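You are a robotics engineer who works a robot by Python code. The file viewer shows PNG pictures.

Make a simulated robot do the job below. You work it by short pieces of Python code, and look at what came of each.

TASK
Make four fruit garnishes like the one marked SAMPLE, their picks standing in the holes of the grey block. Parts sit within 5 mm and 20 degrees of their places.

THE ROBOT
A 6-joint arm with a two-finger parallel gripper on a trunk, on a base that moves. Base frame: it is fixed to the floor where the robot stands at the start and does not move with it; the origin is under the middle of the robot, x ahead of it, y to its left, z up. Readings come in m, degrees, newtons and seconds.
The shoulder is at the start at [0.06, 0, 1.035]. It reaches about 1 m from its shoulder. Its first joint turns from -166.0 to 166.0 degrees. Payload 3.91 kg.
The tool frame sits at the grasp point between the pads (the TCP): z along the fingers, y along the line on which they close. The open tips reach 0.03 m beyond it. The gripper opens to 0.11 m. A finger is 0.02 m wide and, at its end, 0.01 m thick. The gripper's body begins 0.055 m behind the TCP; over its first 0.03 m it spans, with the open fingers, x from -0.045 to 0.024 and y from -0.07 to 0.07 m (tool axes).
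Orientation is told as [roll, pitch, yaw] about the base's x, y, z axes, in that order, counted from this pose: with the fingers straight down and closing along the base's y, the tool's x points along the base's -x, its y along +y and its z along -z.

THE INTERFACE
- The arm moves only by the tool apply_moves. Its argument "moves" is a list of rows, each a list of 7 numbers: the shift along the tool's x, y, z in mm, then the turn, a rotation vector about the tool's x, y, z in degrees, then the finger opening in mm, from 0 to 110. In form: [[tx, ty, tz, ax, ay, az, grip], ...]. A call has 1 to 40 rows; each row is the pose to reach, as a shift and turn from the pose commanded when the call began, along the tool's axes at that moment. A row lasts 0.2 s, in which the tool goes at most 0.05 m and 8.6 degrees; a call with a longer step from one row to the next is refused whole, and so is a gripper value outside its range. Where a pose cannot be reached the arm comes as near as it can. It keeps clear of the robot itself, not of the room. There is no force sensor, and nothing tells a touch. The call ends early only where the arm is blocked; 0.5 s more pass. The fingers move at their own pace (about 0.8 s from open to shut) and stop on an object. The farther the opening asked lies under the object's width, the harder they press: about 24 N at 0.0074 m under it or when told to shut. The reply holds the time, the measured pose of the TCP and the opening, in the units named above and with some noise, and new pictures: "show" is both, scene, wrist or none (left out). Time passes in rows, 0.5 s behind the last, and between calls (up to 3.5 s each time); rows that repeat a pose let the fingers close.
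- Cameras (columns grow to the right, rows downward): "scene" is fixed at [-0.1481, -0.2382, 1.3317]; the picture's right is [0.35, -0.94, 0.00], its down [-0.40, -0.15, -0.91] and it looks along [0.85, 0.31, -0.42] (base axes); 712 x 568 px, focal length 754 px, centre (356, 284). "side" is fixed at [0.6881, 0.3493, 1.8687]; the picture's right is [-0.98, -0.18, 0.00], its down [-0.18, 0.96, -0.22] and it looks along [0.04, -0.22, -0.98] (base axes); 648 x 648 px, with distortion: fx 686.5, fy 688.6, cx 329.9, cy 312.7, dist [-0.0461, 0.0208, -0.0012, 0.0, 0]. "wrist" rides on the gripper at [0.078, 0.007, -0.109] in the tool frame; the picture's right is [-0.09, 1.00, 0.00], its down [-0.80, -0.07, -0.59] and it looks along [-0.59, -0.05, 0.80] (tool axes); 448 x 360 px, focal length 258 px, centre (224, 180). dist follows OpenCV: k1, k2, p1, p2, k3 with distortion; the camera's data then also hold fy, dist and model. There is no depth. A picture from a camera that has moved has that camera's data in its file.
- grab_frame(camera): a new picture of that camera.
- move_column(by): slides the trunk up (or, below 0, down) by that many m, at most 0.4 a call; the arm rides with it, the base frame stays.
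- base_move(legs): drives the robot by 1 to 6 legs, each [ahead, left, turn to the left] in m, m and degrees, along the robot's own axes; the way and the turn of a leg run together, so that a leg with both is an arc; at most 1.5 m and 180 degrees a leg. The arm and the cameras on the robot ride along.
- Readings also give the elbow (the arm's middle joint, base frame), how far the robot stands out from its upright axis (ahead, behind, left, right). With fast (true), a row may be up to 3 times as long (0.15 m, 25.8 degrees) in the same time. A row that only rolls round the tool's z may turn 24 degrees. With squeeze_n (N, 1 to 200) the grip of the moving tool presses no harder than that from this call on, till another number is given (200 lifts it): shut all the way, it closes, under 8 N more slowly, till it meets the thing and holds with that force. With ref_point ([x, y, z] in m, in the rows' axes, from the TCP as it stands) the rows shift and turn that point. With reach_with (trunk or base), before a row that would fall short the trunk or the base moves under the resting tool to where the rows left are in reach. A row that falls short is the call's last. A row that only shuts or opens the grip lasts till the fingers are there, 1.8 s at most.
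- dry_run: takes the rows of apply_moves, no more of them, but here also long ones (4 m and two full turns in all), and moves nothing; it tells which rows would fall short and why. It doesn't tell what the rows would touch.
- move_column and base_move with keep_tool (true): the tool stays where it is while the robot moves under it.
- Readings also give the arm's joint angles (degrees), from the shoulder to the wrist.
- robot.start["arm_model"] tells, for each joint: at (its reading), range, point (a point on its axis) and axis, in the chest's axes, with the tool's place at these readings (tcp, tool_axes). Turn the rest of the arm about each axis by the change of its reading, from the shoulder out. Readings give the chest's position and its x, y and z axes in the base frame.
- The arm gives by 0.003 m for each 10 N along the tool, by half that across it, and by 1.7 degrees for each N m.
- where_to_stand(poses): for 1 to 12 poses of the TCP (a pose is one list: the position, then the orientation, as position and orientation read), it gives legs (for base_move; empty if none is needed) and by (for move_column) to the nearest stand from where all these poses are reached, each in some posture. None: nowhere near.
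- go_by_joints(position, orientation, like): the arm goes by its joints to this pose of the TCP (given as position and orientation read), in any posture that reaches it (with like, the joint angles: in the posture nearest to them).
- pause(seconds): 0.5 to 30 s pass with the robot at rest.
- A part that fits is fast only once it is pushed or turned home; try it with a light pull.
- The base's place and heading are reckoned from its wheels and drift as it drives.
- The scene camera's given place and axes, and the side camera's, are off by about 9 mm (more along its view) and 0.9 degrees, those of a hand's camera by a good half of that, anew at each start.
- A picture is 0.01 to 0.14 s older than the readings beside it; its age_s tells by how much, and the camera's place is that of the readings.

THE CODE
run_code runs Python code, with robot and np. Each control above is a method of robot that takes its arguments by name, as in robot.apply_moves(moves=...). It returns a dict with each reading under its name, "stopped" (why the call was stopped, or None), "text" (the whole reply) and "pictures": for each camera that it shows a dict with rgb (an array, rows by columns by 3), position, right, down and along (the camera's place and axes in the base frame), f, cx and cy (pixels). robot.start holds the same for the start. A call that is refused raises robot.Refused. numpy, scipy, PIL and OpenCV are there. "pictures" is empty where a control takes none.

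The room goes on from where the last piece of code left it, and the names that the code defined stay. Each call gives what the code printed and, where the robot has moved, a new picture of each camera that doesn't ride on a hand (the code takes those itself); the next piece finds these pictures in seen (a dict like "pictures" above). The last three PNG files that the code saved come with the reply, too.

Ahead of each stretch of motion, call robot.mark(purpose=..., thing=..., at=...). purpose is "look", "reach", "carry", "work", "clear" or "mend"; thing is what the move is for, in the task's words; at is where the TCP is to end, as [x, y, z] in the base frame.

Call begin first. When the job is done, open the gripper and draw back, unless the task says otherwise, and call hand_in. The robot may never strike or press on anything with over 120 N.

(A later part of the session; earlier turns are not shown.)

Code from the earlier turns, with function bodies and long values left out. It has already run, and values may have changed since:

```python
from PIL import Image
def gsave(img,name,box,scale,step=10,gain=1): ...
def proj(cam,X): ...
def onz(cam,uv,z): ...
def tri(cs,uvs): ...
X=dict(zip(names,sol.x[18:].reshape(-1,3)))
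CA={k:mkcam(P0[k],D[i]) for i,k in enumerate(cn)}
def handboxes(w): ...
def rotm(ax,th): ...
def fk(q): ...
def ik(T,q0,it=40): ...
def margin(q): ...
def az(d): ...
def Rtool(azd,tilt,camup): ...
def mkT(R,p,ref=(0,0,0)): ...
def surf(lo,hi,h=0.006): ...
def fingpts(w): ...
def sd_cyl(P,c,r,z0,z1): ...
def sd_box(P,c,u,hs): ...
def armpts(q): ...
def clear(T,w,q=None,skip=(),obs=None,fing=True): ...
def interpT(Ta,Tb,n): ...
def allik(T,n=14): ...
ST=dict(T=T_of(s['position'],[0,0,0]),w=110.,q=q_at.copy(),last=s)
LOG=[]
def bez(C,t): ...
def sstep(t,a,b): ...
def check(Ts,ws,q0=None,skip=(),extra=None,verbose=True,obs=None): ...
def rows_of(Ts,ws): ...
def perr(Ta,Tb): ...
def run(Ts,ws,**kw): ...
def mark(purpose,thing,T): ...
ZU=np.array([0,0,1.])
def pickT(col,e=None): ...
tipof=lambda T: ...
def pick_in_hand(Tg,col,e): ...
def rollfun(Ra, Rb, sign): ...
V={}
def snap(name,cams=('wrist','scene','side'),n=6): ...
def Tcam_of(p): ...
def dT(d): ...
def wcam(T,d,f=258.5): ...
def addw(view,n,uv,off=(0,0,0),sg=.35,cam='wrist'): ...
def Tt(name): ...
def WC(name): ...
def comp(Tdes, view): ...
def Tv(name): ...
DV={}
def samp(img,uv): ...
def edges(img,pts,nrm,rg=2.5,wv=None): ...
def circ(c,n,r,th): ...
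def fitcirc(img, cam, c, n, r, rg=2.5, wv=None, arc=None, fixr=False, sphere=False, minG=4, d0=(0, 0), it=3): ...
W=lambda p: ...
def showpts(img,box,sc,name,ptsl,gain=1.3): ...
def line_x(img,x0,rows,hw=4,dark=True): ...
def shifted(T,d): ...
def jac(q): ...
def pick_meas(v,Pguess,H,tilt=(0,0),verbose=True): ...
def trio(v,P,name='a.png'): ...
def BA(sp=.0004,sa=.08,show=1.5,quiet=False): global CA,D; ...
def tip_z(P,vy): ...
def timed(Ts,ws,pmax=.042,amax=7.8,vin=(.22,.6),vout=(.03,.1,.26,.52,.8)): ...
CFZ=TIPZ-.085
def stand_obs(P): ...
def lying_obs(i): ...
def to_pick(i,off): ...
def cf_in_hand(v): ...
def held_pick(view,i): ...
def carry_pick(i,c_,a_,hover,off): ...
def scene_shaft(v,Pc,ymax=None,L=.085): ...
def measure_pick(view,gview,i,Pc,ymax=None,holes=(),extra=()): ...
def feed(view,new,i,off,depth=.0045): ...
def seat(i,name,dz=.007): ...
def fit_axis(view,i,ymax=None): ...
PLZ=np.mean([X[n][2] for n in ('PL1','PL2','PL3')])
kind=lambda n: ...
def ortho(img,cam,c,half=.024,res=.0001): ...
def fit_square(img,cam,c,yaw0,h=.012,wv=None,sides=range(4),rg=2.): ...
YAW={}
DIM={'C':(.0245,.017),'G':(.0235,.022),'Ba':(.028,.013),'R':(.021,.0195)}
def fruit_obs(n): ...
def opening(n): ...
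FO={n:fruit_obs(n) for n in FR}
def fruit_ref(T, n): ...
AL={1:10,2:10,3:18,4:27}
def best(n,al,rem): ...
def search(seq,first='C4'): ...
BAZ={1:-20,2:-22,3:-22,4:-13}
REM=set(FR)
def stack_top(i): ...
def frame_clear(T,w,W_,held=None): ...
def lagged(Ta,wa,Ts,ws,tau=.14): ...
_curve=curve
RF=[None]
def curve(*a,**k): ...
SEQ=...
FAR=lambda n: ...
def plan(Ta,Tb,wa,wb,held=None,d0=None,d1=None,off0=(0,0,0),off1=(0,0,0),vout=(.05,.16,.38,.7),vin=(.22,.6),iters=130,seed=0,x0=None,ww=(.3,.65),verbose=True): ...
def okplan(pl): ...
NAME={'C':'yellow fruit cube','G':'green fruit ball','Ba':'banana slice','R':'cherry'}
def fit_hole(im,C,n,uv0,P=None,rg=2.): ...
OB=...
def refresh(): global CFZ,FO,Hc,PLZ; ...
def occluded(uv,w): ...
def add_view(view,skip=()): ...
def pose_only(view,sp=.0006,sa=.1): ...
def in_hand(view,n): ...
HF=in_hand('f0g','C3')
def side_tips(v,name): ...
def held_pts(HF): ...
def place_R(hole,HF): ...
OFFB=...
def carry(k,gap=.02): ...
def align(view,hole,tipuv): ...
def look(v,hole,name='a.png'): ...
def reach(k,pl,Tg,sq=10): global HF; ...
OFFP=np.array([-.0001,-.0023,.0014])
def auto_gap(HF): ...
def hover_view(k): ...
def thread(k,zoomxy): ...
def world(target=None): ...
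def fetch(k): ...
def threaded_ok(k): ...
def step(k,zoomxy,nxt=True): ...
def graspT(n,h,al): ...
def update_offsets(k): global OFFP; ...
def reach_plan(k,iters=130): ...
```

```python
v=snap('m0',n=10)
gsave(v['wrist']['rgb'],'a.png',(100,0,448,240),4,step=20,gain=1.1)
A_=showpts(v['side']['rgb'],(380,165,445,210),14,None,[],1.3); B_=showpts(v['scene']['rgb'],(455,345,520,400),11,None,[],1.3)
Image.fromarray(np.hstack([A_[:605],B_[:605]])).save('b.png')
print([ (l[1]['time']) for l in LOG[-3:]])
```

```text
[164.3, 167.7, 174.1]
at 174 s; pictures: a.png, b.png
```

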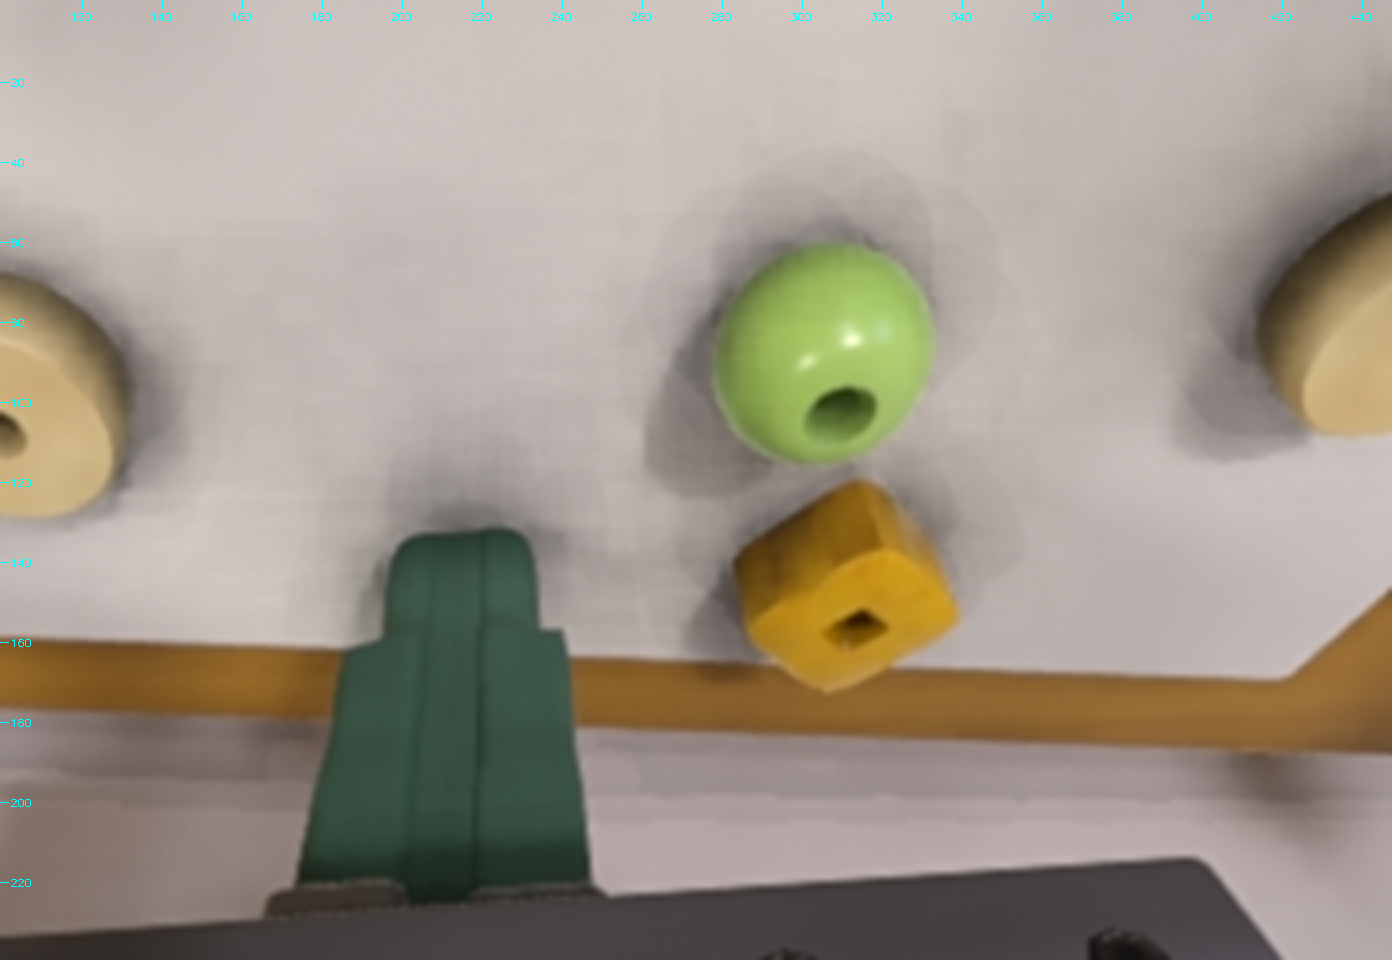

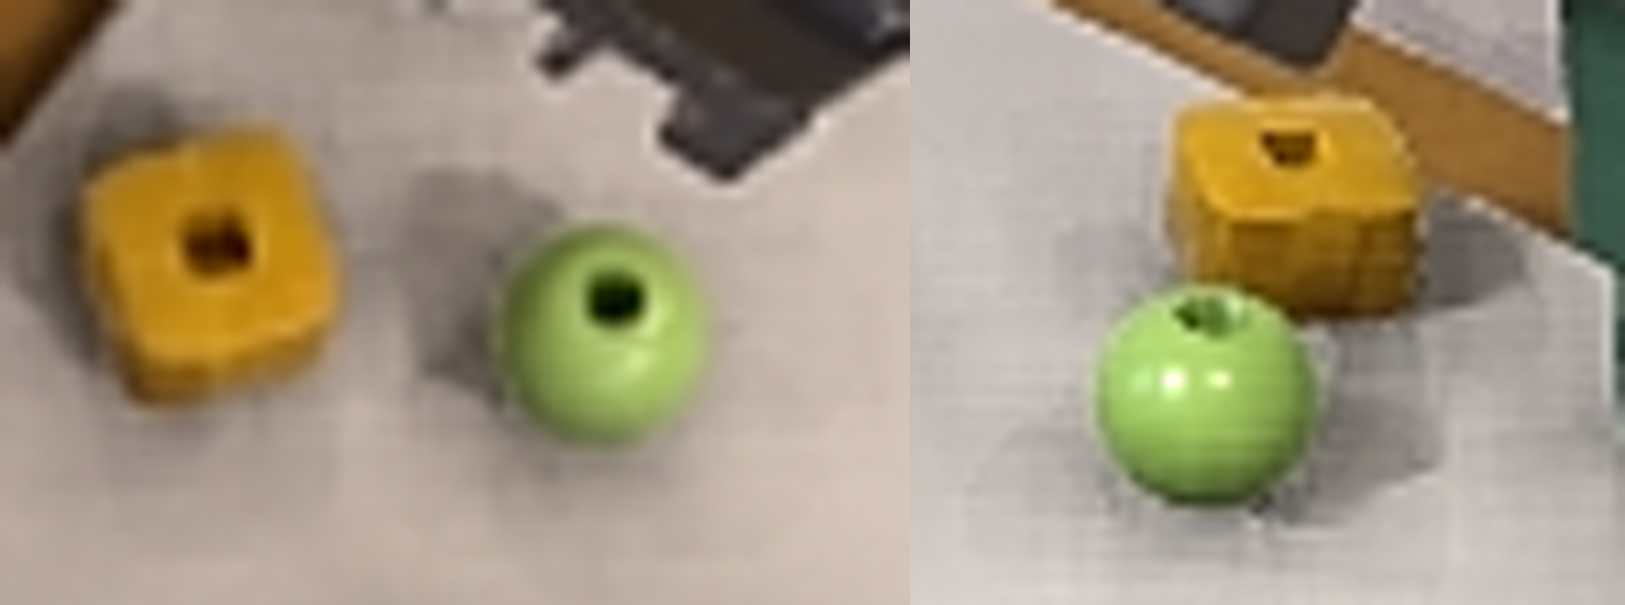

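```python
add_view('m0',skip=['G1']); pose_only('m0'); C=WC('m0'); im=v['wrist']['rgb']
uw=(100+841/4,415/4); us=(380+616/14,165+297/14); uc=(455+(1208-910)/11,345+316/11)
P=tri([C,CA['side'],CA['scene']],[uw,us,uc]); f=fit_hole(im,C,'G1',uw,P); P=tri([C,CA['side'],CA['scene']],[f['uv'],us,uc]); print('hole top',P,'old',X['G1'],(P-X['G1'])*1000)
c0=P-ZU*.011
fw=fitcirc(im,C,c0,ZU,.0116,sphere=True,wv=(0,0,1),rg=2.5); f1=fitcirc(v['side']['rgb'],CA['side'],c0,ZU,.0116,sphere=True,wv=(0,0,1),rg=1.5); f2=fitcirc(v['scene']['rgb'],CA['scene'],c0,ZU,.0116,sphere=True,wv=(0,0,1),rg=1.5,arc=[(-10,230)])
cc=tri([C,CA['side'],CA['scene']],[fw['uv'],f1['uv'],f2['uv']]); ax=P-cc; print('centre',cc,'axis',ax*1000,'tilt deg',np.degrees(np.arctan2(np.hypot(*ax[:2]),ax[2])))
# the same measure on the untouched ball G3
c3_=X['G3']-ZU*.011; g1=fitcirc(v['side']['rgb'],CA['side'],c3_,ZU,.0116,sphere=True,wv=(0,0,1),rg=1.5); h3=fitcirc(v['side']['rgb'],CA['side'],X['G3'],ZU,.0033,wv=(1,1,0),rg=1.5); h1=fitcirc(v['side']['rgb'],CA['side'],P,ZU,.0033,wv=(1,1,0),rg=1.5)
print('side hole-minus-ball residual px: G3',h3['d']-g1['d'],'G1',h1['d']-f1['d'])
for m in REM:
    if m in('G1','Ba4'): continue
    f_=fitcirc(v['side']['rgb'],CA['side'],X[m],ZU,.0033,wv=(1,1,0),rg=1.5); print(m,'shift px',f_['d'].round(2))
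```

```text
landmarks [('Ba4', [1.7, 2.0]), ('C1', [-0.1, 1.3])]
pose fix mm [ 1.06 -0.25 -0.28] rms 0.11
hole top [ 0.6166 -0.1097  0.8473] old [ 0.6406 -0.163   0.8474] [-23.9156  53.2274  -0.099 ]
centre [ 0.6166 -0.1098  0.8367] axis [ 0.0504  0.0212 10.6885] tilt deg 0.2933692972580305
side hole-minus-ball residual px: G3 [-0.3065 -0.1932] G1 [-0.1762  0.0345]
Ba1 shift px [-0.42  0.14]
R4 shift px [-0.19 -0.04]
G3 shift px [-0.6   0.13]
R3 shift px [-0.36  0.18]
C1 shift px [-0.52  0.21]
at 174 s; pictures: none, as the robot has not moved
```

```python
OB=[o for o in OB if o[2]!='G1']; X['G1']=P.copy(); FO['G1']=fruit_obs('G1')
def opening(n,h=None,al=None):
    base=DIM[kind(n)][0]
    if h is None:
        k=[i for i,s_ in enumerate(SEQ) if s_[1]==n][0]; h=SEQ[k][2]; al=AL[SEQ[k][0]]
    T=graspT(n,h,al)
    for ex in (.018,.015,.012,.009):
        Pf=fingpts(base+ex)@T[:3,:3].T+T[:3,3]; c=min([FO[m](Pf).min() for m in REM if m!=n]+[1])
        if c>ex/2+.001: break
    return base+ex
TAIL=[0.]
_curve2=_curve
def curve(Ta,Tb,**k):
    if RF[0] is not None and 'Rfun' not in k: k['Rfun']=RF[0]
    L=TAIL[0]
    if not L: return _curve2(Ta,Tb,**k)
    Tm=shifted(Tb,ZU*L); k['via']=list(k['via'][:-2])+[p+ZU*L for p in k['via'][-2:]]
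    Ts,ws=_curve2(Ta,Tm,**k); return Ts+interpT(Tm,Tb,8),ws+[ws[-1]]*8
VOUT=(.04,.11,.24,.38,.52,.75)
def reach_plan(k,iters=130):
    hole,n,h=SEQ[k]; Tg=graspT(n,h,AL[hole]); Tb=shifted(Tg,-OFFP); ph=SEQ[k-1][0]; best_=None; TAIL[0]=.042
    try:
        for ang in (35,48,25):
            d0=ZU*np.cos(np.radians(ang))-az(BAZ[ph])*np.sin(np.radians(ang))
            pl=plan(ST['T'],Tb,ST['w'],opening(n)*1000,d0=d0,off0=OFFB[ph],off1=OFFP,iters=iters,seed=ang,vout=VOUT,x0=[.09,.06,1.04,0,.04,.05,.1,.85,.02,.02]); pl['s']=pl['pen']+len(pl['Ts'])*.5
            if best_ is None or pl['s']<best_['s']: best_=pl
            if pl['pen']<.5: break
    finally: TAIL[0]=0
    print('opening',round(opening(n)*1000,1),'last rows mm',[((T[:3,3]-Tb[:3,3])*1000).round().tolist() for T in best_['Ts'][-8:]])
    return best_,Tg
k=9; hole,n,h=SEQ[k]; Tg=graspT(n,h,AL[hole]); e0=perr(Tt('m0'),ST['T'])[0]/1000; Tb=shifted(Tg,-np.array([e0[0],e0[1],0])); wo=opening(n)*1000
TAIL[0]=.03; Ts,ws=timed(*curve(ST['T'],Tb,via=[tipof(ST['T'])+ZU*.05,tipof(Tb)+ZU*.035,tipof(Tb)+ZU*.03],wa=0,wb=wo,ww=(0,.35)),pmax=.03,vin=(.4,.8),vout=(.06,.16,.32,.5,.7)); TAIL[0]=0
W_=world(); mins={}
for tau in (.14,.25):
    for T,w in lagged(ST['T'],0,Ts,ws,tau):
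        for m,d in frame_clear(shifted(T,e0),w,W_).items(): mins[m]=min(mins.get(m,9),d)
print(len(Ts),wo,{m:round(float(d)*1000,1) for m,d in mins.items() if d<.04}); print([((T[:3,3]-Tb[:3,3])*1000).round().tolist()+[round(w)] for T,w in zip(Ts,ws)])
```

```text
9 40.99999999999999 {'botR': 33.4, 'G1': 8.7, 'Ba4': 30.8, 'C1': 16.9, 'Ba1': 25.8}
[[23.0, -52.0, 11.0, 3], [19.0, -44.0, 32.0, 24], [11.0, -24.0, 50.0, 41], [1.0, -2.0, 49.0, 41], [0.0, 0.0, 29.0, 41], [0.0, 0.0, 15.0, 41], [0.0, -0.0, 6.0, 41], [0.0, 0.0, 2.0, 41], [0.0, 0.0, 0.0, 41]]
at 174 s; pictures: none, as the robot has not moved
```

```python
def after_grasp(k,Tg):
    global HF
    hole,n,h=SEQ[k]; vn=f'f{k}g'; DV.pop(vn,None); OB[:]=[o for o in OB if o[1]!=vn]
    v=snap(vn); add_view(vn,skip=[n]); pose_only(vn)
    print('vs wanted',*[x.round(1) for x in perr(Tt(vn),Tg)],'vs cmd',perr(Tt(vn),ST['T'])[0].round(1))
    HF=in_hand(vn,n); C=WC(vn)
    return showpts(v['wrist']['rgb'],(130,80,310,220),5,None,[HF['pts'],np.array([proj(C,X[m]) for m in REM if m!=n] or [[0,0]])],1.2)
mark('mend',NAME['G'],Tg)
r=run(Ts+[Ts[-1]],ws+[0],squeeze_n=10)
Image.fromarray(after_grasp(9,Tg)).save('b.png')
assert abs(ST['last']['width']-.023)<.002
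g=auto_gap(HF); print('gap',round(g,3)); carry(9,g); Image.fromarray(hover_view(9)).save('c.png')
```

```text
t 178.0 pos [0.6111, -0.1064, 0.8626] w 0.0235 err mm [ 0.7 -0.8  1.3] deg [ 0.25 -0.17  0.09] chest z 1.035 stopped None
landmarks [('Ba1', [2.7, 1.3]), ('Ba4', [4.1, 1.5])]
pose fix mm [ 1.13 -1.73 -0.09] rms 0.08
vs wanted [0.6 0.3 0.8] [ 0.3 -0.1  0.1] vs cmd [-0.2 -1.9  0.8]
hole in hand [-0.002  -0.      0.0162] expected [-0.0018  0.      0.0162] moved on plate mm [0.2 0.5 0. ] fit [216.8 162.9] 7.5 0.15
gap 0.01
rows 15 pen 0.00 {} {'pick3': 10.0, 'pick1': 22.5} arm (36.2, 'botR', 0) jm 30 sv 0.055 dq 9 top z 1.000
t 181.8 pos [0.793, 0.234, 1.004] w 0.0235 err mm [-0.3 -1.3  2.6] deg [-0.03 -0.07  0.09] chest z 1.0346 stopped None
vs cmd [ 0.259  -1.6197  1.0948] [-0.031  -0.0124  0.1456]
landmarks []
hole moved in hand px [-0.  0.] w 0.0235
tip predicted [216.7 122.7] scene pred [284.8 203.1]
scene tip 284.94 203.74
zoom origin 196 97 scale 14
at 182 s; pictures: scene, side, b.png, c.png
```

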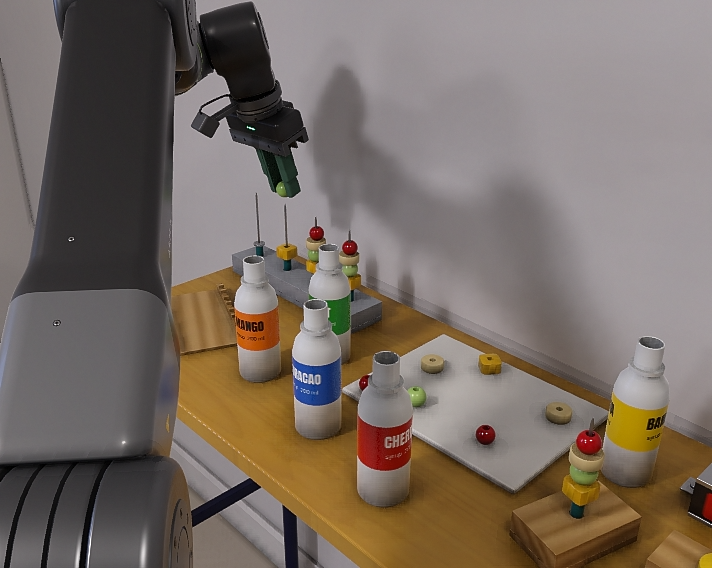

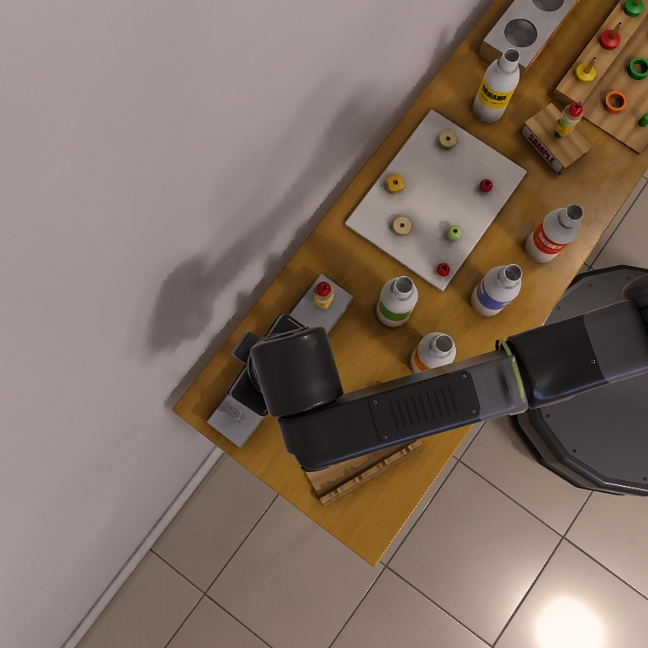

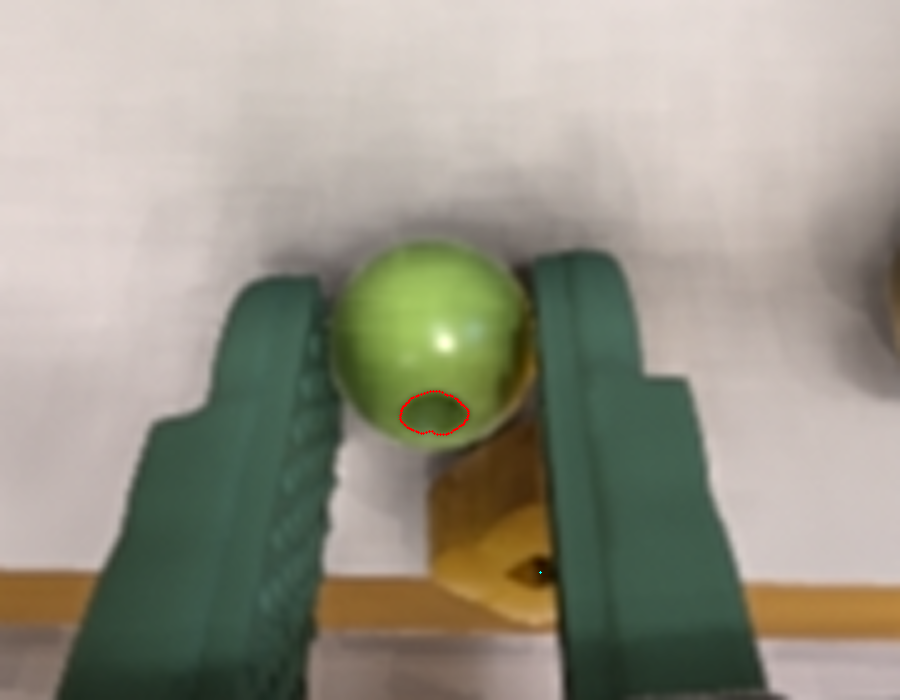

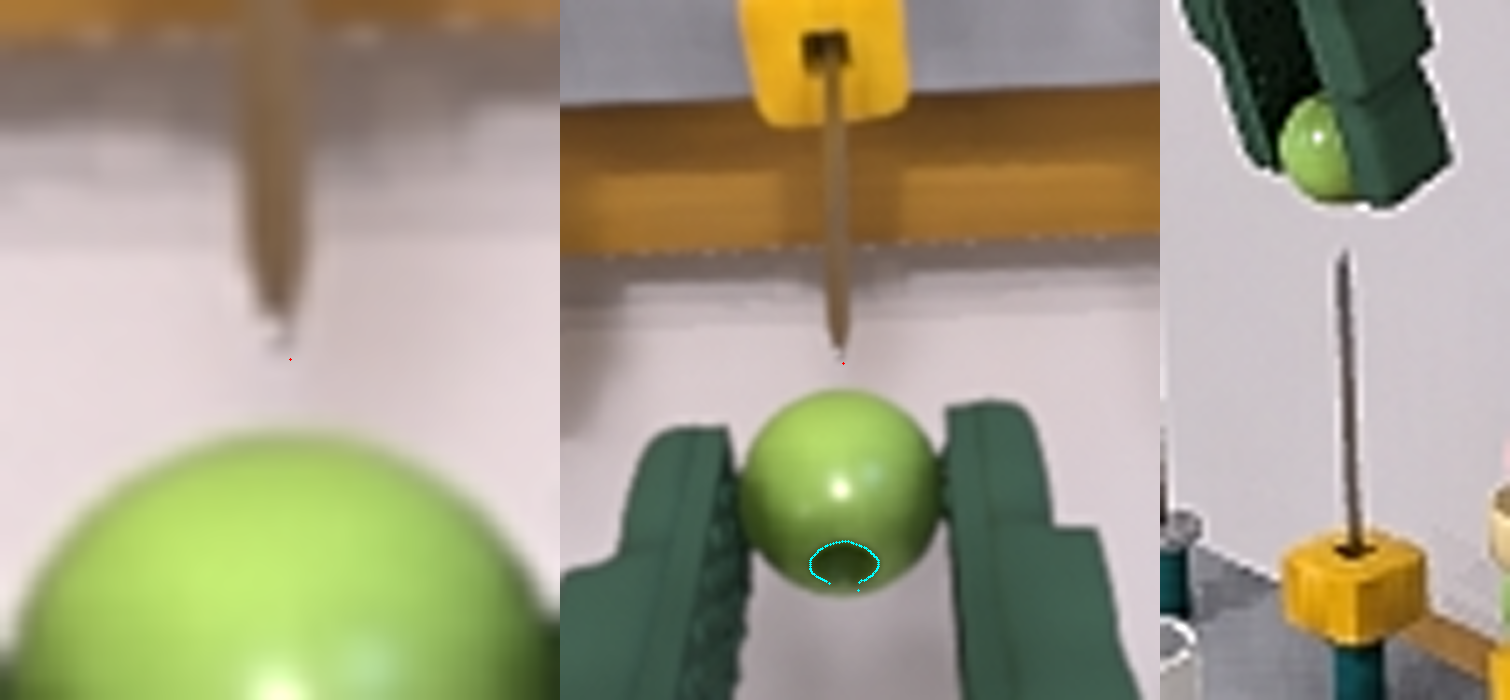

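```python
_ag=auto_gap
def auto_gap(HF): return max(.014,_ag(HF))
step(9,(280,338))
```

```text
offsets plate [-0.2 -1.9  0.8] block [ 0.3 -1.6  1.1] -> next [-0.1 -2.5 -0.1]
tip - hole axis mm [-0.4  0.7] tip - fruit mm [ -1.4   0.9 -10.1]
t 185.3 pos [0.792, 0.2342, 0.9275] w 0.0375 err mm [-0.3 -1.5  0.9] deg [-0.16  0.09  0.03] chest z 1.0346 stopped None
colour at seat [145. 174.  85.] True
rows 17 pen 0.00 {} {'pickstack3': 3.8, 'Ba1': 8.7, 'pick3': 13.7, 'botB': 26.8, 'botG': 32.2} arm (24.3, 'botB', 16) jm 36 sv 0.057 dq 6 top z 0.989
opening 46.0 last rows mm [[17.0, 28.0, 112.0], [4.0, 6.0, 82.0], [0.0, 0.0, 52.0], [0.0, 0.0, 31.0], [0.0, 0.0, 16.0], [0.0, 0.0, 6.0], [0.0, 0.0, 2.0], [0.0, 0.0, 0.0]]
t 191.1 pos [0.6325, -0.0427, 0.8628] w 0.0275 err mm [ 0.1 -2.6  1.4] deg [ 0.03  0.4  -0.  ] chest z 1.0346 stopped None
landmarks [('C1', [1.5, 0.7])]
pose fix mm [ 0.47 -0.64  0.02] rms 0.23
vs wanted [ 0.2 -0.1  0.8] [ 0.1  0.4 -0. ] vs cmd [ 0.1 -2.6  0.8]
hole in hand [ 0.001  -0.0001  0.0248] expected [0.0005 0.     0.0249] moved on plate mm [-0.5 -0.2  0. ] fit [216.4 150.6] 7.4 0.14
gap 0.021
rows 14 pen 0.00 {} {'pick3': 21.1, 'botB': 27.0} arm (25.3, 'botB', 0) jm 28 sv 0.060 dq 7 top z 1.005
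t 194.9 pos [0.7917, 0.2327, 1.0127] w 0.0275 err mm [-0.6 -2.7  0.5] deg [-0.23  0.33  0.11] chest z 1.035 stopped None
vs cmd [-0.3463 -2.7421  0.2621] [-0.1939  0.2592  0.2025]
landmarks []
hole moved in hand px [0.1 0.1] w 0.0275
tip predicted [219.1 112.3] scene pred [284.3 203.4]
scene tip 284.73 203.39
zoom origin 199 87 scale 14
at 195 s; pictures: scene, side, a.png, b.png, c.png
```

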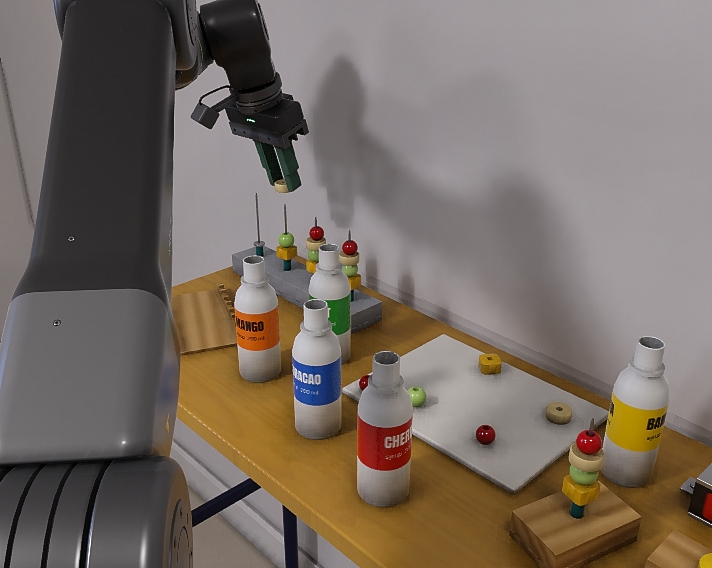

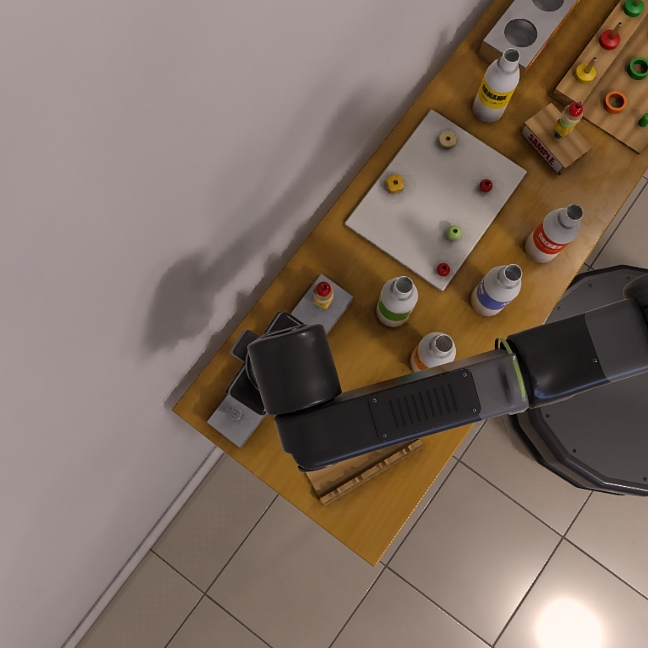

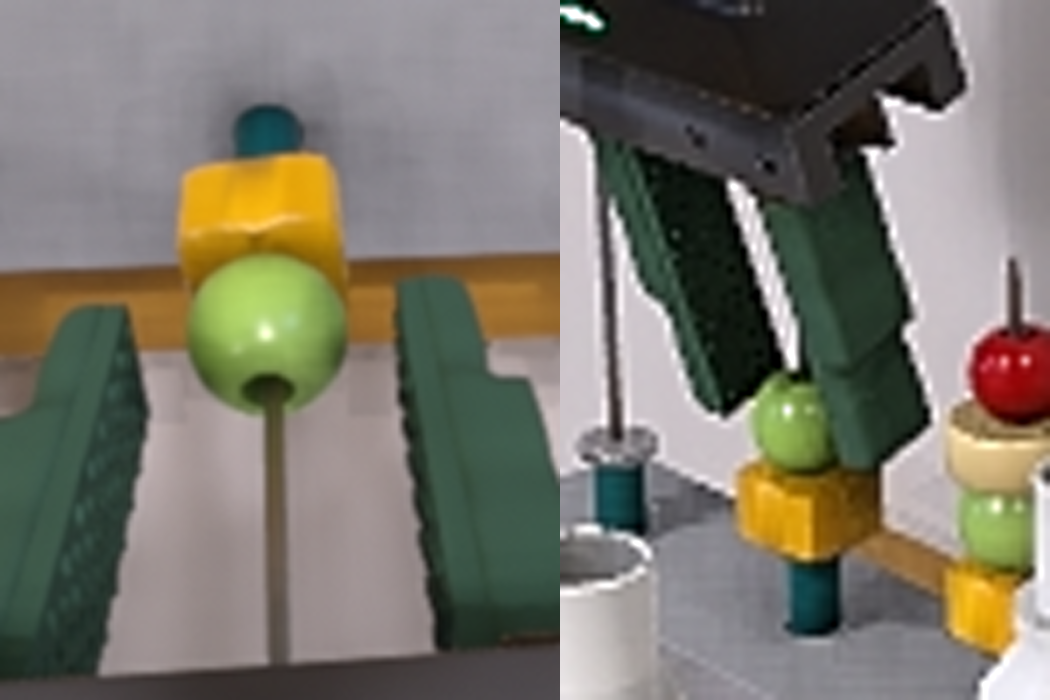

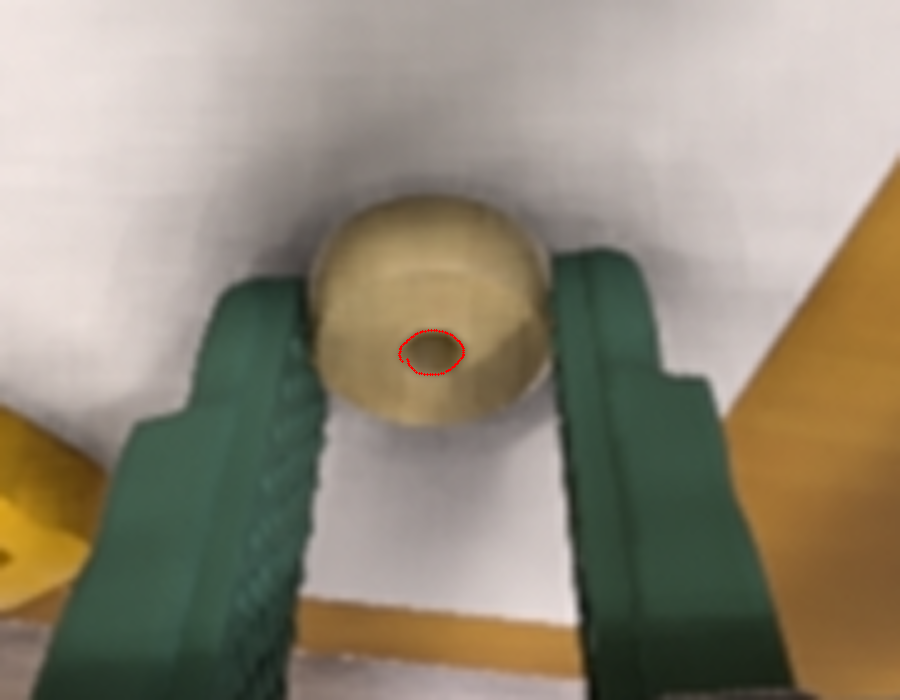

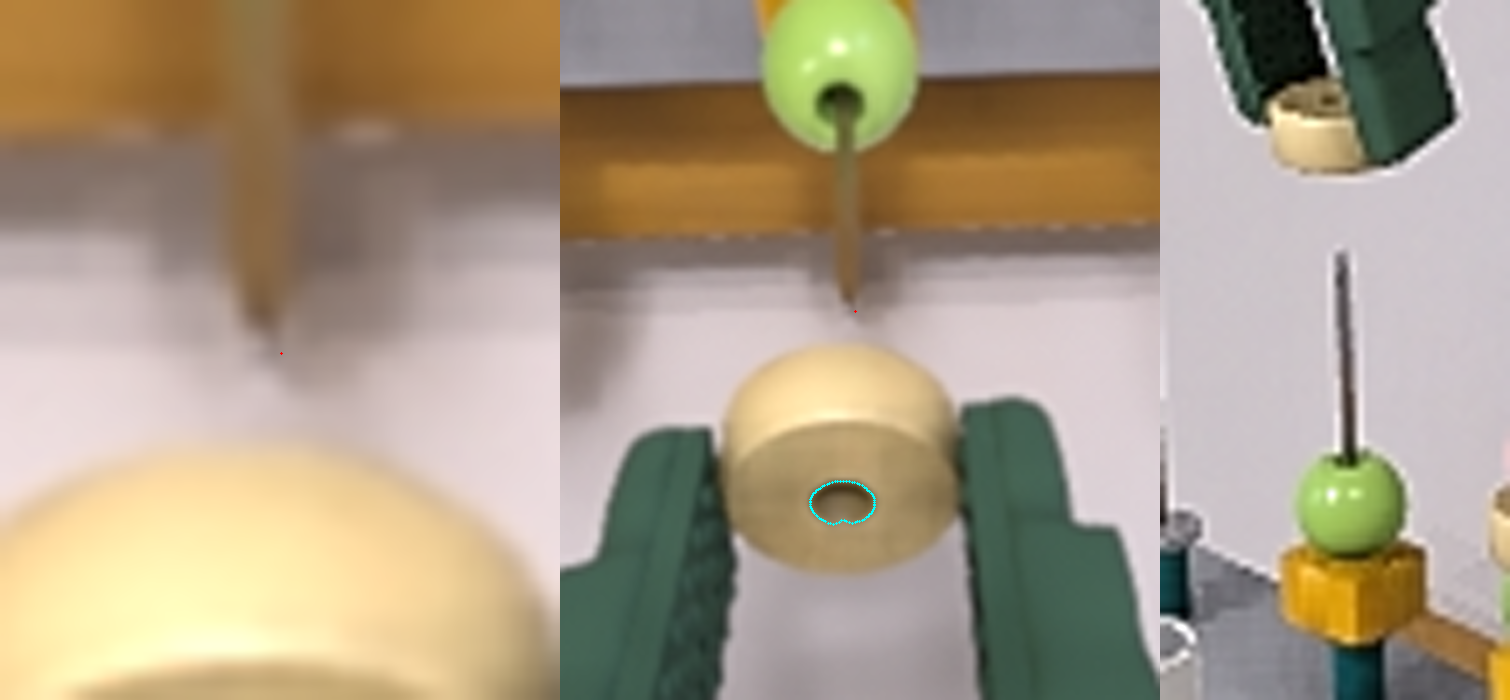

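```python
def graspT(n,h,al):
    R=Rtool(h,al,False)
    return mkT(R,np.r_[X[n][:2],PLZ+(.0045 if al<15 else .004)]-az(h)*(.009 if al<15 else .0075 if al<22 else .0055),(.01,0,.03))
step(10,(266,352))
```

```text
offsets plate [ 0.1 -2.6  0.8] block [-0.3 -2.7  0.3] -> next [ 0.3 -2.3  0.1]
tip - hole axis mm [-0.8  0.1] tip - fruit mm [  0.2   1.5 -20.1]
t 197.4 pos [0.7923, 0.234, 0.9506] w 0.0364 err mm [-0.5 -2.6  1.1] deg [-0.11 -0.15  0.2 ] chest z 1.035 stopped None
colour at seat [199. 175. 131.] True
rows 20 pen 0.00 {} {'pickstack3': 2.9, 'R3': 8.9, 'pick3': 14.2, 'botR': 24.0, 'sample': 32.9} arm (22.1, 'botR', 19) jm 35 sv 0.063 dq 11 top z 1.012
opening 39.0 last rows mm [[22.0, 33.0, 113.0], [7.0, 10.0, 83.0], [1.0, 1.0, 54.0], [0.0, 0.0, 32.0], [0.0, 0.0, 16.0], [0.0, 0.0, 6.0], [0.0, 0.0, 2.0], [0.0, 0.0, 0.0]]
t 203.2 pos [0.5097, -0.1393, 0.8609] w 0.0193 err mm [-0.9 -3.9  0.2] deg [ 0.03 -0.09  0.1 ] chest z 1.035 stopped None
landmarks [('Ba4', [2.2, 1.3])]
pose fix mm [ 1.07 -1.08  0.12] rms 0.15
vs wanted [-1.1 -2.3 -0.3] [ 0.  -0.   0.1] vs cmd [-0.8 -4.6 -0.2]
hole in hand [-0.0049 -0.0001  0.0183] expected [-0.0037  0.      0.018 ] moved on plate mm [ 1.8 -1.3  0. ] fit [217.4 165.1] 8.7 0.26
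gap 0.014
rows 18 pen 0.00 {} {'pick3': 13.6, 'botR': 24.2, 'sample': 33.0} arm (23.5, 'botR', 0) jm 31 sv 0.065 dq 12 top z 1.022
t 207.1 pos [0.7882, 0.2348, 1.005] w 0.0195 err mm [-0.6 -1.7  0.7] deg [-0.13 -0.03  0.37] chest z 1.0358 stopped None
vs cmd [ 0.0065 -1.6183  0.3791] [-0.1322  0.012   0.3389]
landmarks []
hole moved in hand px [ 0.5 -0.1] w 0.0195
tip predicted [217.1 124.2] scene pred [284.5 203.5]
scene tip 284.59 203.36
zoom origin 197 99 scale 14
at 207 s; pictures: scene, side, a.png, b.png, c.png
```

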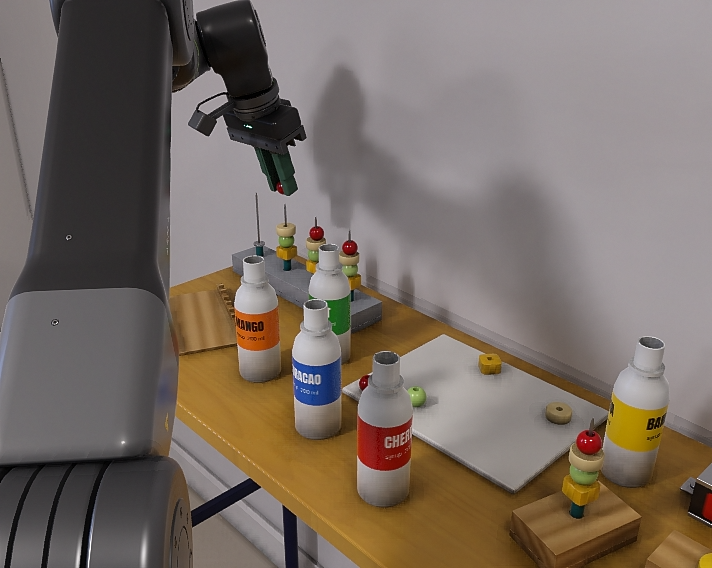

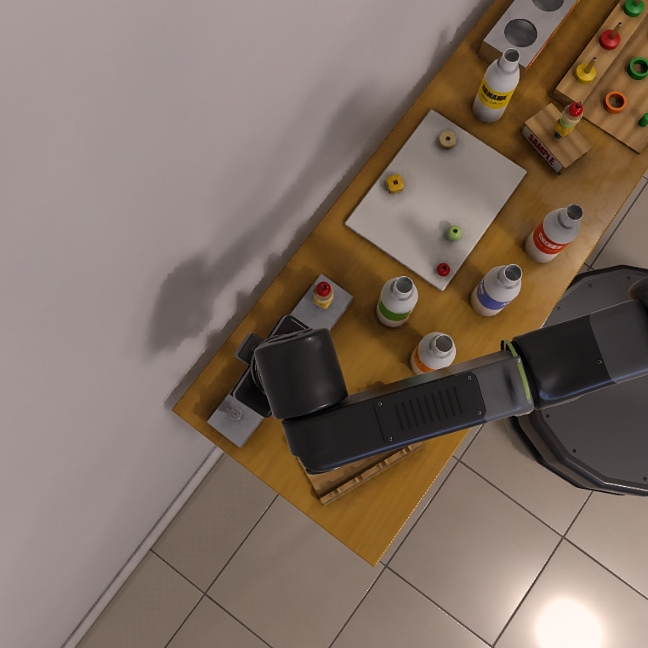

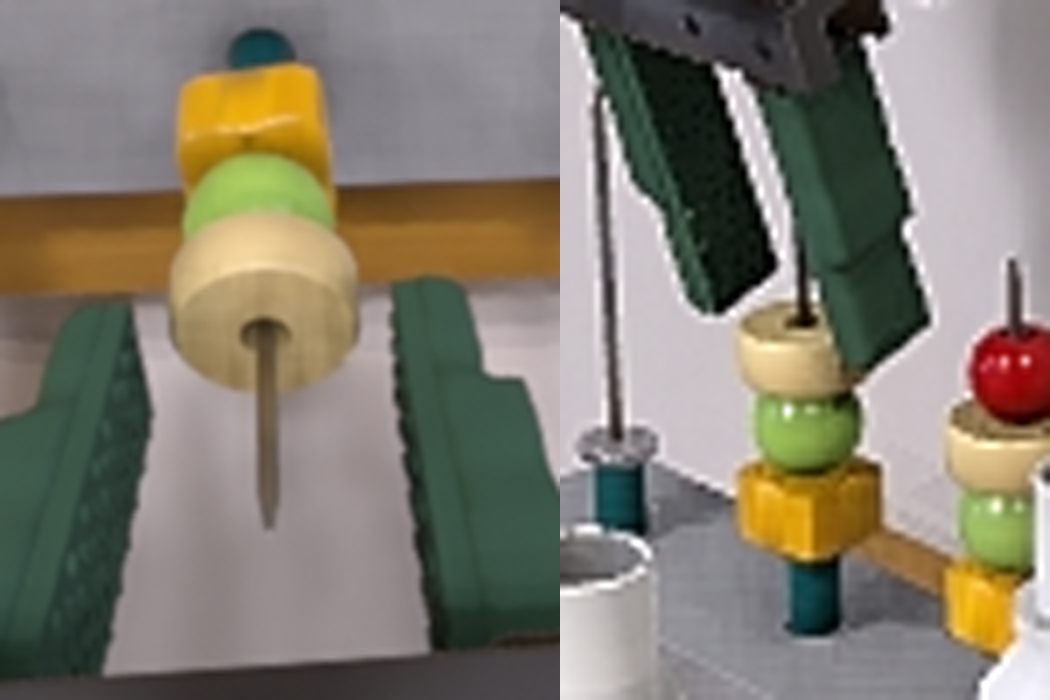

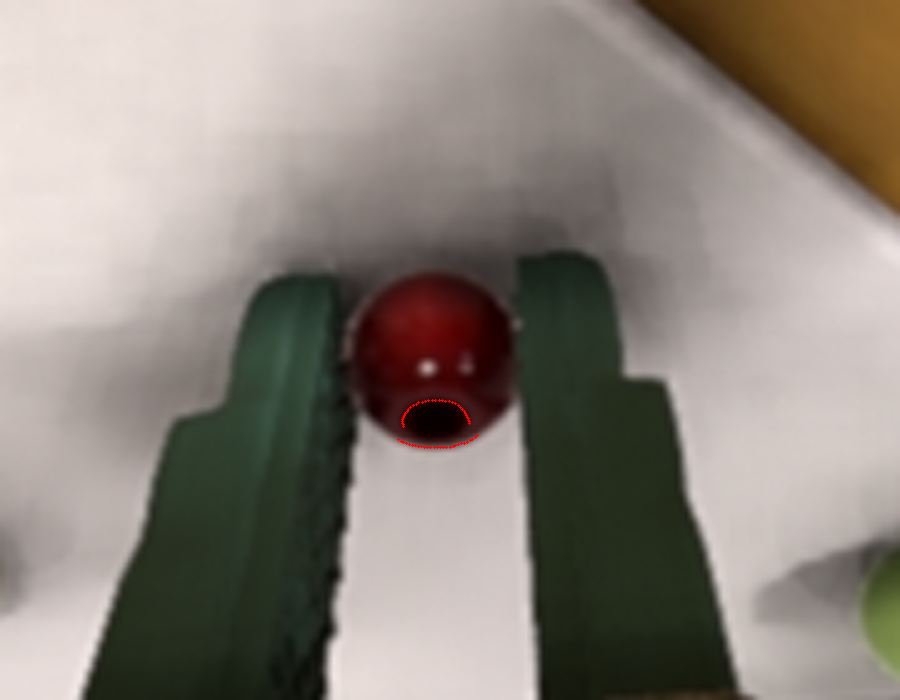

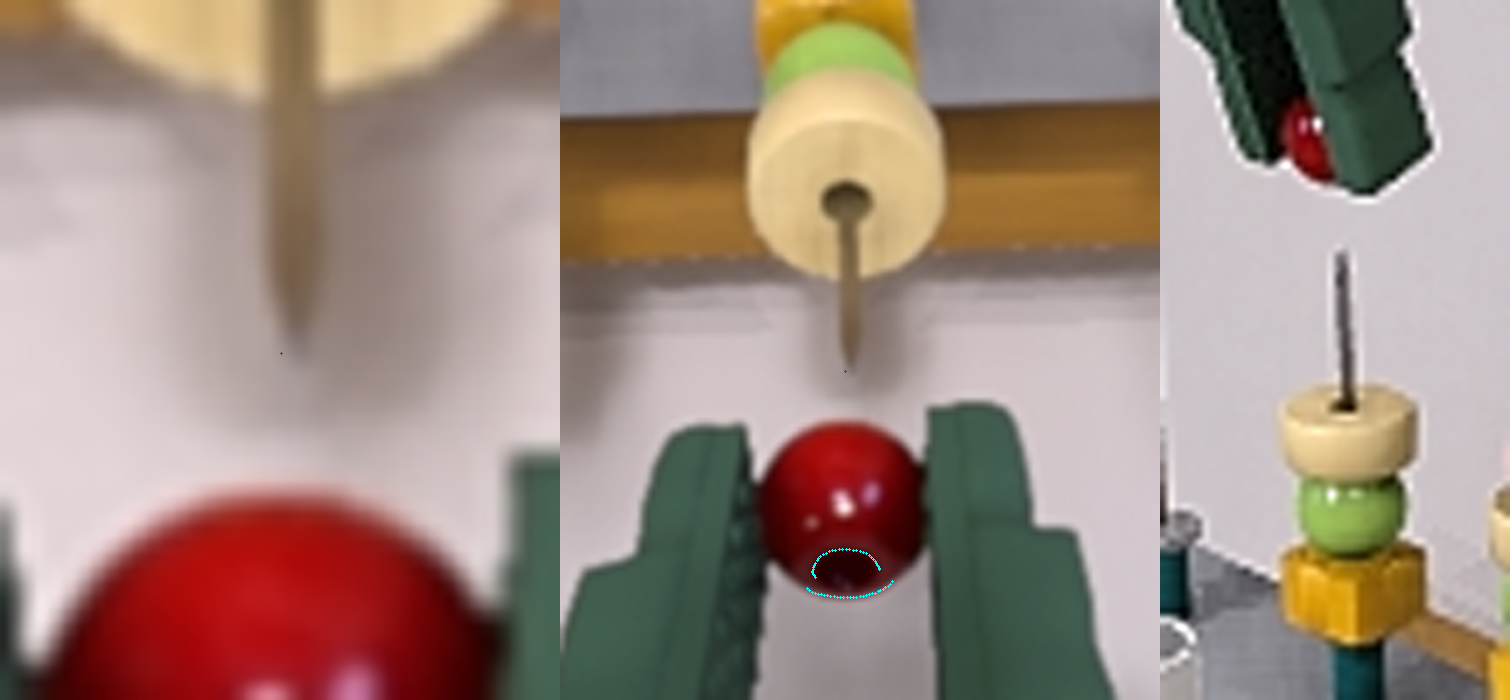

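```python
_fh=fit_hole
def fit_hole(im,C,n,uv0,P=None,rg=2.):
    P=X[n] if P is None else P; k=kind(n); vv=C['t']-P; ang=np.degrees(np.arccos(vv[2]/np.linalg.norm(vv)))
    if k in 'GR' and ang>42:
        return fitcirc(im,C,P,ZU,.0037,wv=(1,0,0) if k=='R' else (.5,.5,0),rg=rg,d0=np.array(uv0)-proj(C,P),arc=[(170,370)],fixr=True)
    return _fh(im,C,n,uv0,P,rg)
def ball_check(view,HF):
    T=Tt(view); C=WC(view); n=HF['n']; w,h=DIM[kind(n)]; c=T[:3,:3]@(HF['top']-HF['up']*h/2)+T[:3,3]
    f=fitcirc(V[view]['wrist']['rgb'],C,c,ZU,w/2,sphere=True,wv=(0,.5,.5) if kind(n)=='R' else (0,0,1),rg=3,arc=[(205,335),(35,145)])
    c2=onz(C,f['uv'],c[2]); print('ball d %.1f'%(f['r']*2000),'centre minus below-hole mm (tool)',(T[:3,:3].T@(c2-c)*1000).round(2)); return T[:3,:3].T@(c2-c)
HF=in_hand('f11g','R3'); dc=ball_check('f11g',HF); ball_check('f11a',HF)
```

```text
hole in hand [-0.0041 -0.0002  0.0181] expected [-0.0037  0.      0.018 ] moved on plate mm [ 1.1 -1.7  0. ] fit [217.1 164.2] 7.4 0.07
ball d 20.5 centre minus below-hole mm (tool) [-0.84 -0.02  0.27]
ball d 20.7 centre minus below-hole mm (tool) [-0.67  0.01  0.22]
at 207 s; pictures: none, as the robot has not moved
```

```python
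HF['bot']=HF['bot']+dc*1.2
step(11,(298,356))
```

```text
offsets plate [-0.8 -4.6 -0.2] block [ 0.  -1.6  0.4] -> next [ 0.1 -2.8 -0.1]
tip - hole axis mm [-0.3  0.7] tip - fruit mm [  0.1   1.3 -13.7]
t 209.4 pos [0.7882, 0.2361, 0.9614] w 0.0288 err mm [-0.7 -1.3  0.5] deg [-0.31  0.04 -0.39] chest z 1.0358 stopped None
colour at seat [168.  90. 102.] False
Traceback (most recent call last):
  File "code70", line 3, in <module>
    step(11,(298,356))
    ~~~~^^^^^^^^^^^^^^
  File "code55", line 17, in step
    assert threaded_ok(k)
           ~~~~~~~~~~~^^^
AssertionError
at 209 s; pictures: scene, side, a.png
```

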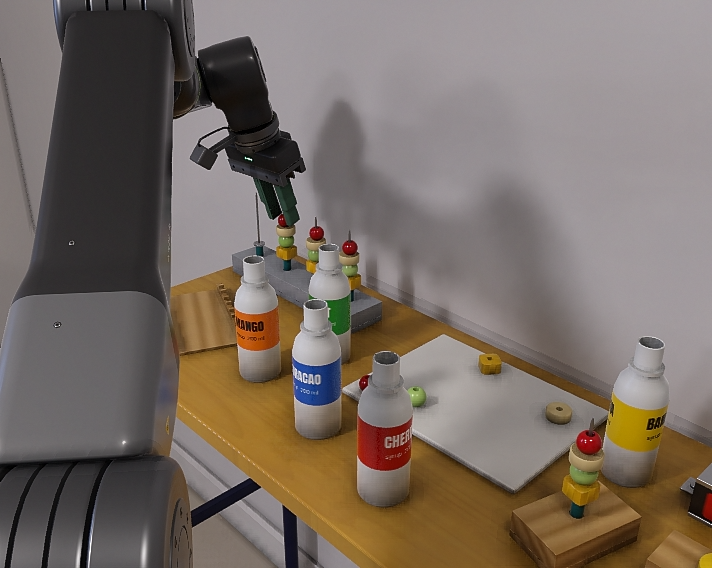

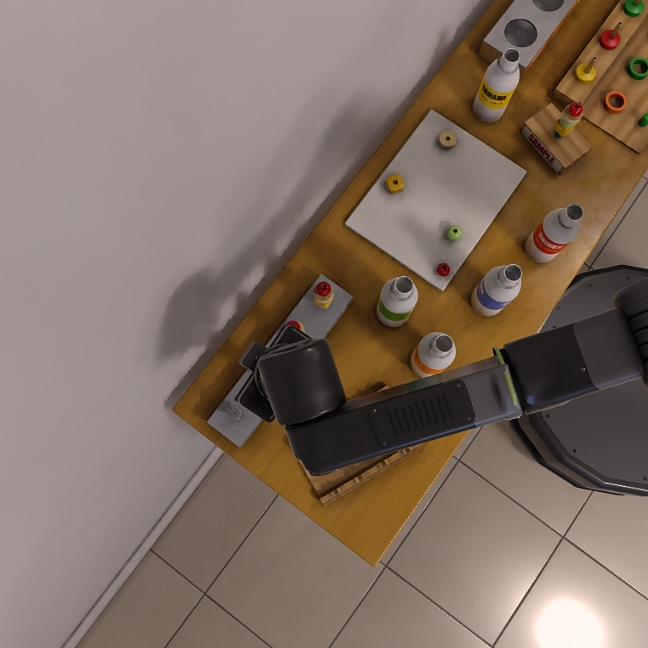

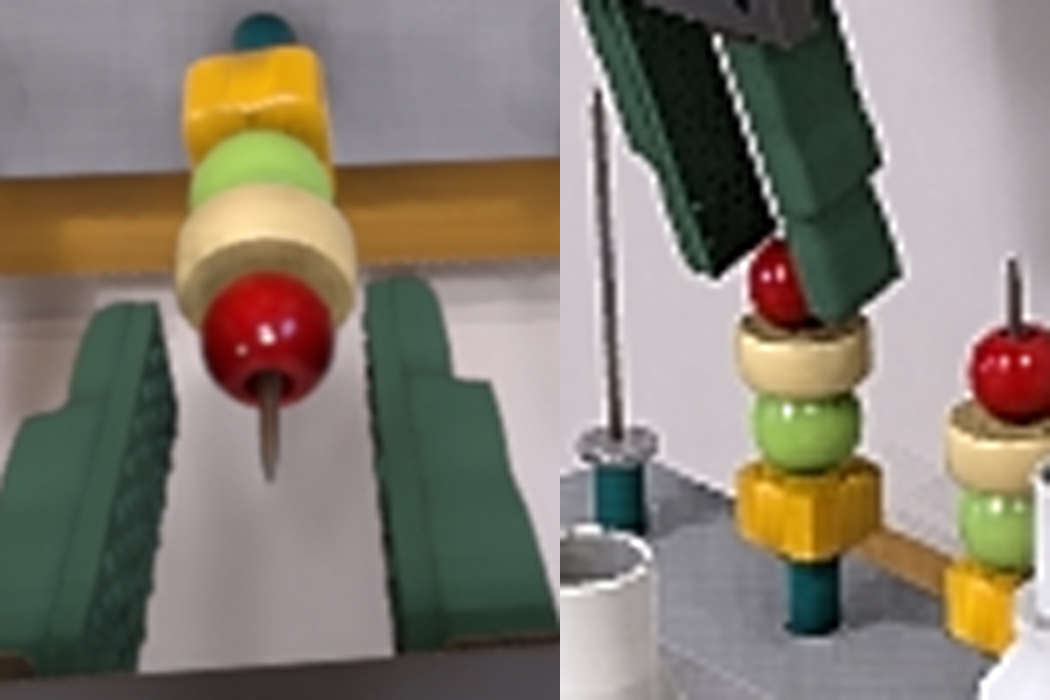

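```python
for n in ['C1','G3','Ba4','R4']:
    out=[]
    for h in ([YAW[n]-90,YAW[n]] if n=='C1' else range(-100,121,10)):
        T=graspT(n,h,27); q,e,sv=ik(T,[10,45,90,0,30,-h]); c=clear(T,DIM[kind(n)][0]+.018,q,skip=['table','block'])
        if c[0]>18 and e<1e-3 and margin(q)>10: out.append(f"{h:.0f}:{c[0]:.0f}(sv{sv:.2f})")
    print(n,' '.join(out))
ref=fruit_ref(graspT('C1',0,27),'C1')
for h in (-20,-13,-5):
    q=np.array([-15,50,60,0,40,-h]); o=[]
    for zb in (.99,.975,CFZ+.010):
        T=mkT(Rtool(h,27,False),np.r_[X['H4'][:2],zb],ref); q,e,sv=ik(T,q); o.append((round(q[2]),round(sv,3),clear(T,.034,q,skip=['table','block','stand4'])))
    print(h,o)
x,rm=fit_square(V['m0']['wrist']['rgb'],WC('m0'),X['C1'],YAW['C1'],wv=(-.3,-.3,1),rg=2,sides=[0,3]); print('C1 yaw',np.degrees(x[2]),rm)
x,rm=fit_square(V['m0']['side']['rgb'],CA['side'],X['C1'],YAW['C1'],wv=(-1,-.5,.7),rg=1.5); print('C1 yaw',np.degrees(x[2]),rm)
```

```text
C1 26:42(sv0.08)
G3 50:21(sv0.08) 60:30(sv0.10) 70:42(sv0.11) 80:36(sv0.12) 90:35(sv0.14) 100:41(sv0.14) 110:62(sv0.14) 120:44(sv0.14)
Ba4 -100:47(sv0.09) -90:42(sv0.08) -80:38(sv0.07) -70:36(sv0.05) -60:26(sv0.04)
R4 90:21(sv0.13) 100:25(sv0.14) 110:27(sv0.14) 120:30(sv0.14)
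-20 [(20, np.float64(0.06), (np.float64(55.3), 'stand3')), (22, np.float64(0.063), (np.float64(46.5), 'stand3')), (29, np.float64(0.071), (np.float64(22.9), 'stand3'))]
-13 [(24, np.float64(0.067), (np.float64(55.1), 'stand3')), (26, np.float64(0.069), (np.float64(46.3), 'stand3')), (32, np.float64(0.076), (np.float64(18.6), 'stand3'))]
-5 [(28, np.float64(0.072), (np.float64(55.6), 'stand3')), (29, np.float64(0.074), (np.float64(46.8), 'stand3')), (35, np.float64(0.079), (np.float64(13.4), 'stand3'))]
numpy/_core/fromnumeric.py:3860: RuntimeWarning: Mean of empty slice.
  return _methods._mean(a, axis=axis, dtype=dtype,
numpy/_core/_methods.py:144: RuntimeWarning: invalid value encountered in scalar divide
  ret = ret.dtype.type(ret / rcount)
C1 yaw 62.83465653840478 nan
C1 yaw 27.23866113810709 0.33825432860076515
at 209 s; pictures: none, as the robot has not moved
```

```python
SEQ[12]=(4,'C1',26.5); SEQ[13]=(4,'G3',62); SEQ[14]=(4,'Ba4',-85); SEQ[15]=(4,'R4',100)
fetch(12)
```

```text
rows 18 pen 0.06 {} {'pickstack3': 3.2, 'C1': 9.0, 'pick3': 11.7, 'pick1': 22.0, 'botG': 32.0} arm (31.6, 'botG', 7) jm 35 sv 0.077 dq 13 top z 0.988
opening 43.0 last rows mm [[13.0, 52.0, 95.0], [5.0, 19.0, 75.0], [1.0, 1.0, 52.0], [0.0, 0.0, 31.0], [0.0, -0.0, 16.0], [0.0, 0.0, 6.0], [0.0, -0.0, 2.0], [0.0, 0.0, 0.0]]
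t 215.6 pos [0.6529, -0.1132, 0.8605] w 0.0245 err mm [ 0.8 -1.  -0. ] deg [-0.18  0.36 -0.2 ] chest z 1.0349 stopped None
landmarks []
vs wanted [0.5 1.3 0.3] [-0.2  0.3 -0.1] vs cmd [ 0.5 -1.4  0.2]
hole in hand [-0.0031 -0.0004  0.0221] expected [0.     0.     0.0205] moved on plate mm [2.9 2.1 0. ] fit [216.6 159. ] 7.5 0.29
gap 0.015
rows 17 pen 0.00 {} {'pick4': 14.5, 'pick1': 22.6} arm (37.6, 'wall', 3) jm 24 sv 0.069 dq 12 top z 1.005
t 219.4 pos [0.8164, 0.2988, 1.0064] w 0.0245 err mm [-0.9 -0.   1.2] deg [-0.2  -0.21  0.01] chest z 1.0351 stopped None
vs cmd [ 0.0552 -0.4916  0.8722] [-0.1565 -0.1901  0.0527]
landmarks []
hole moved in hand px [ 0.4 -0.3] w 0.0245
tip predicted [214.  115.5] scene pred [256.3 191.9]
scene tip 256.43 192.23
zoom origin 193 90 scale 14
at 219 s; pictures: scene, side, b.png, c.png
```

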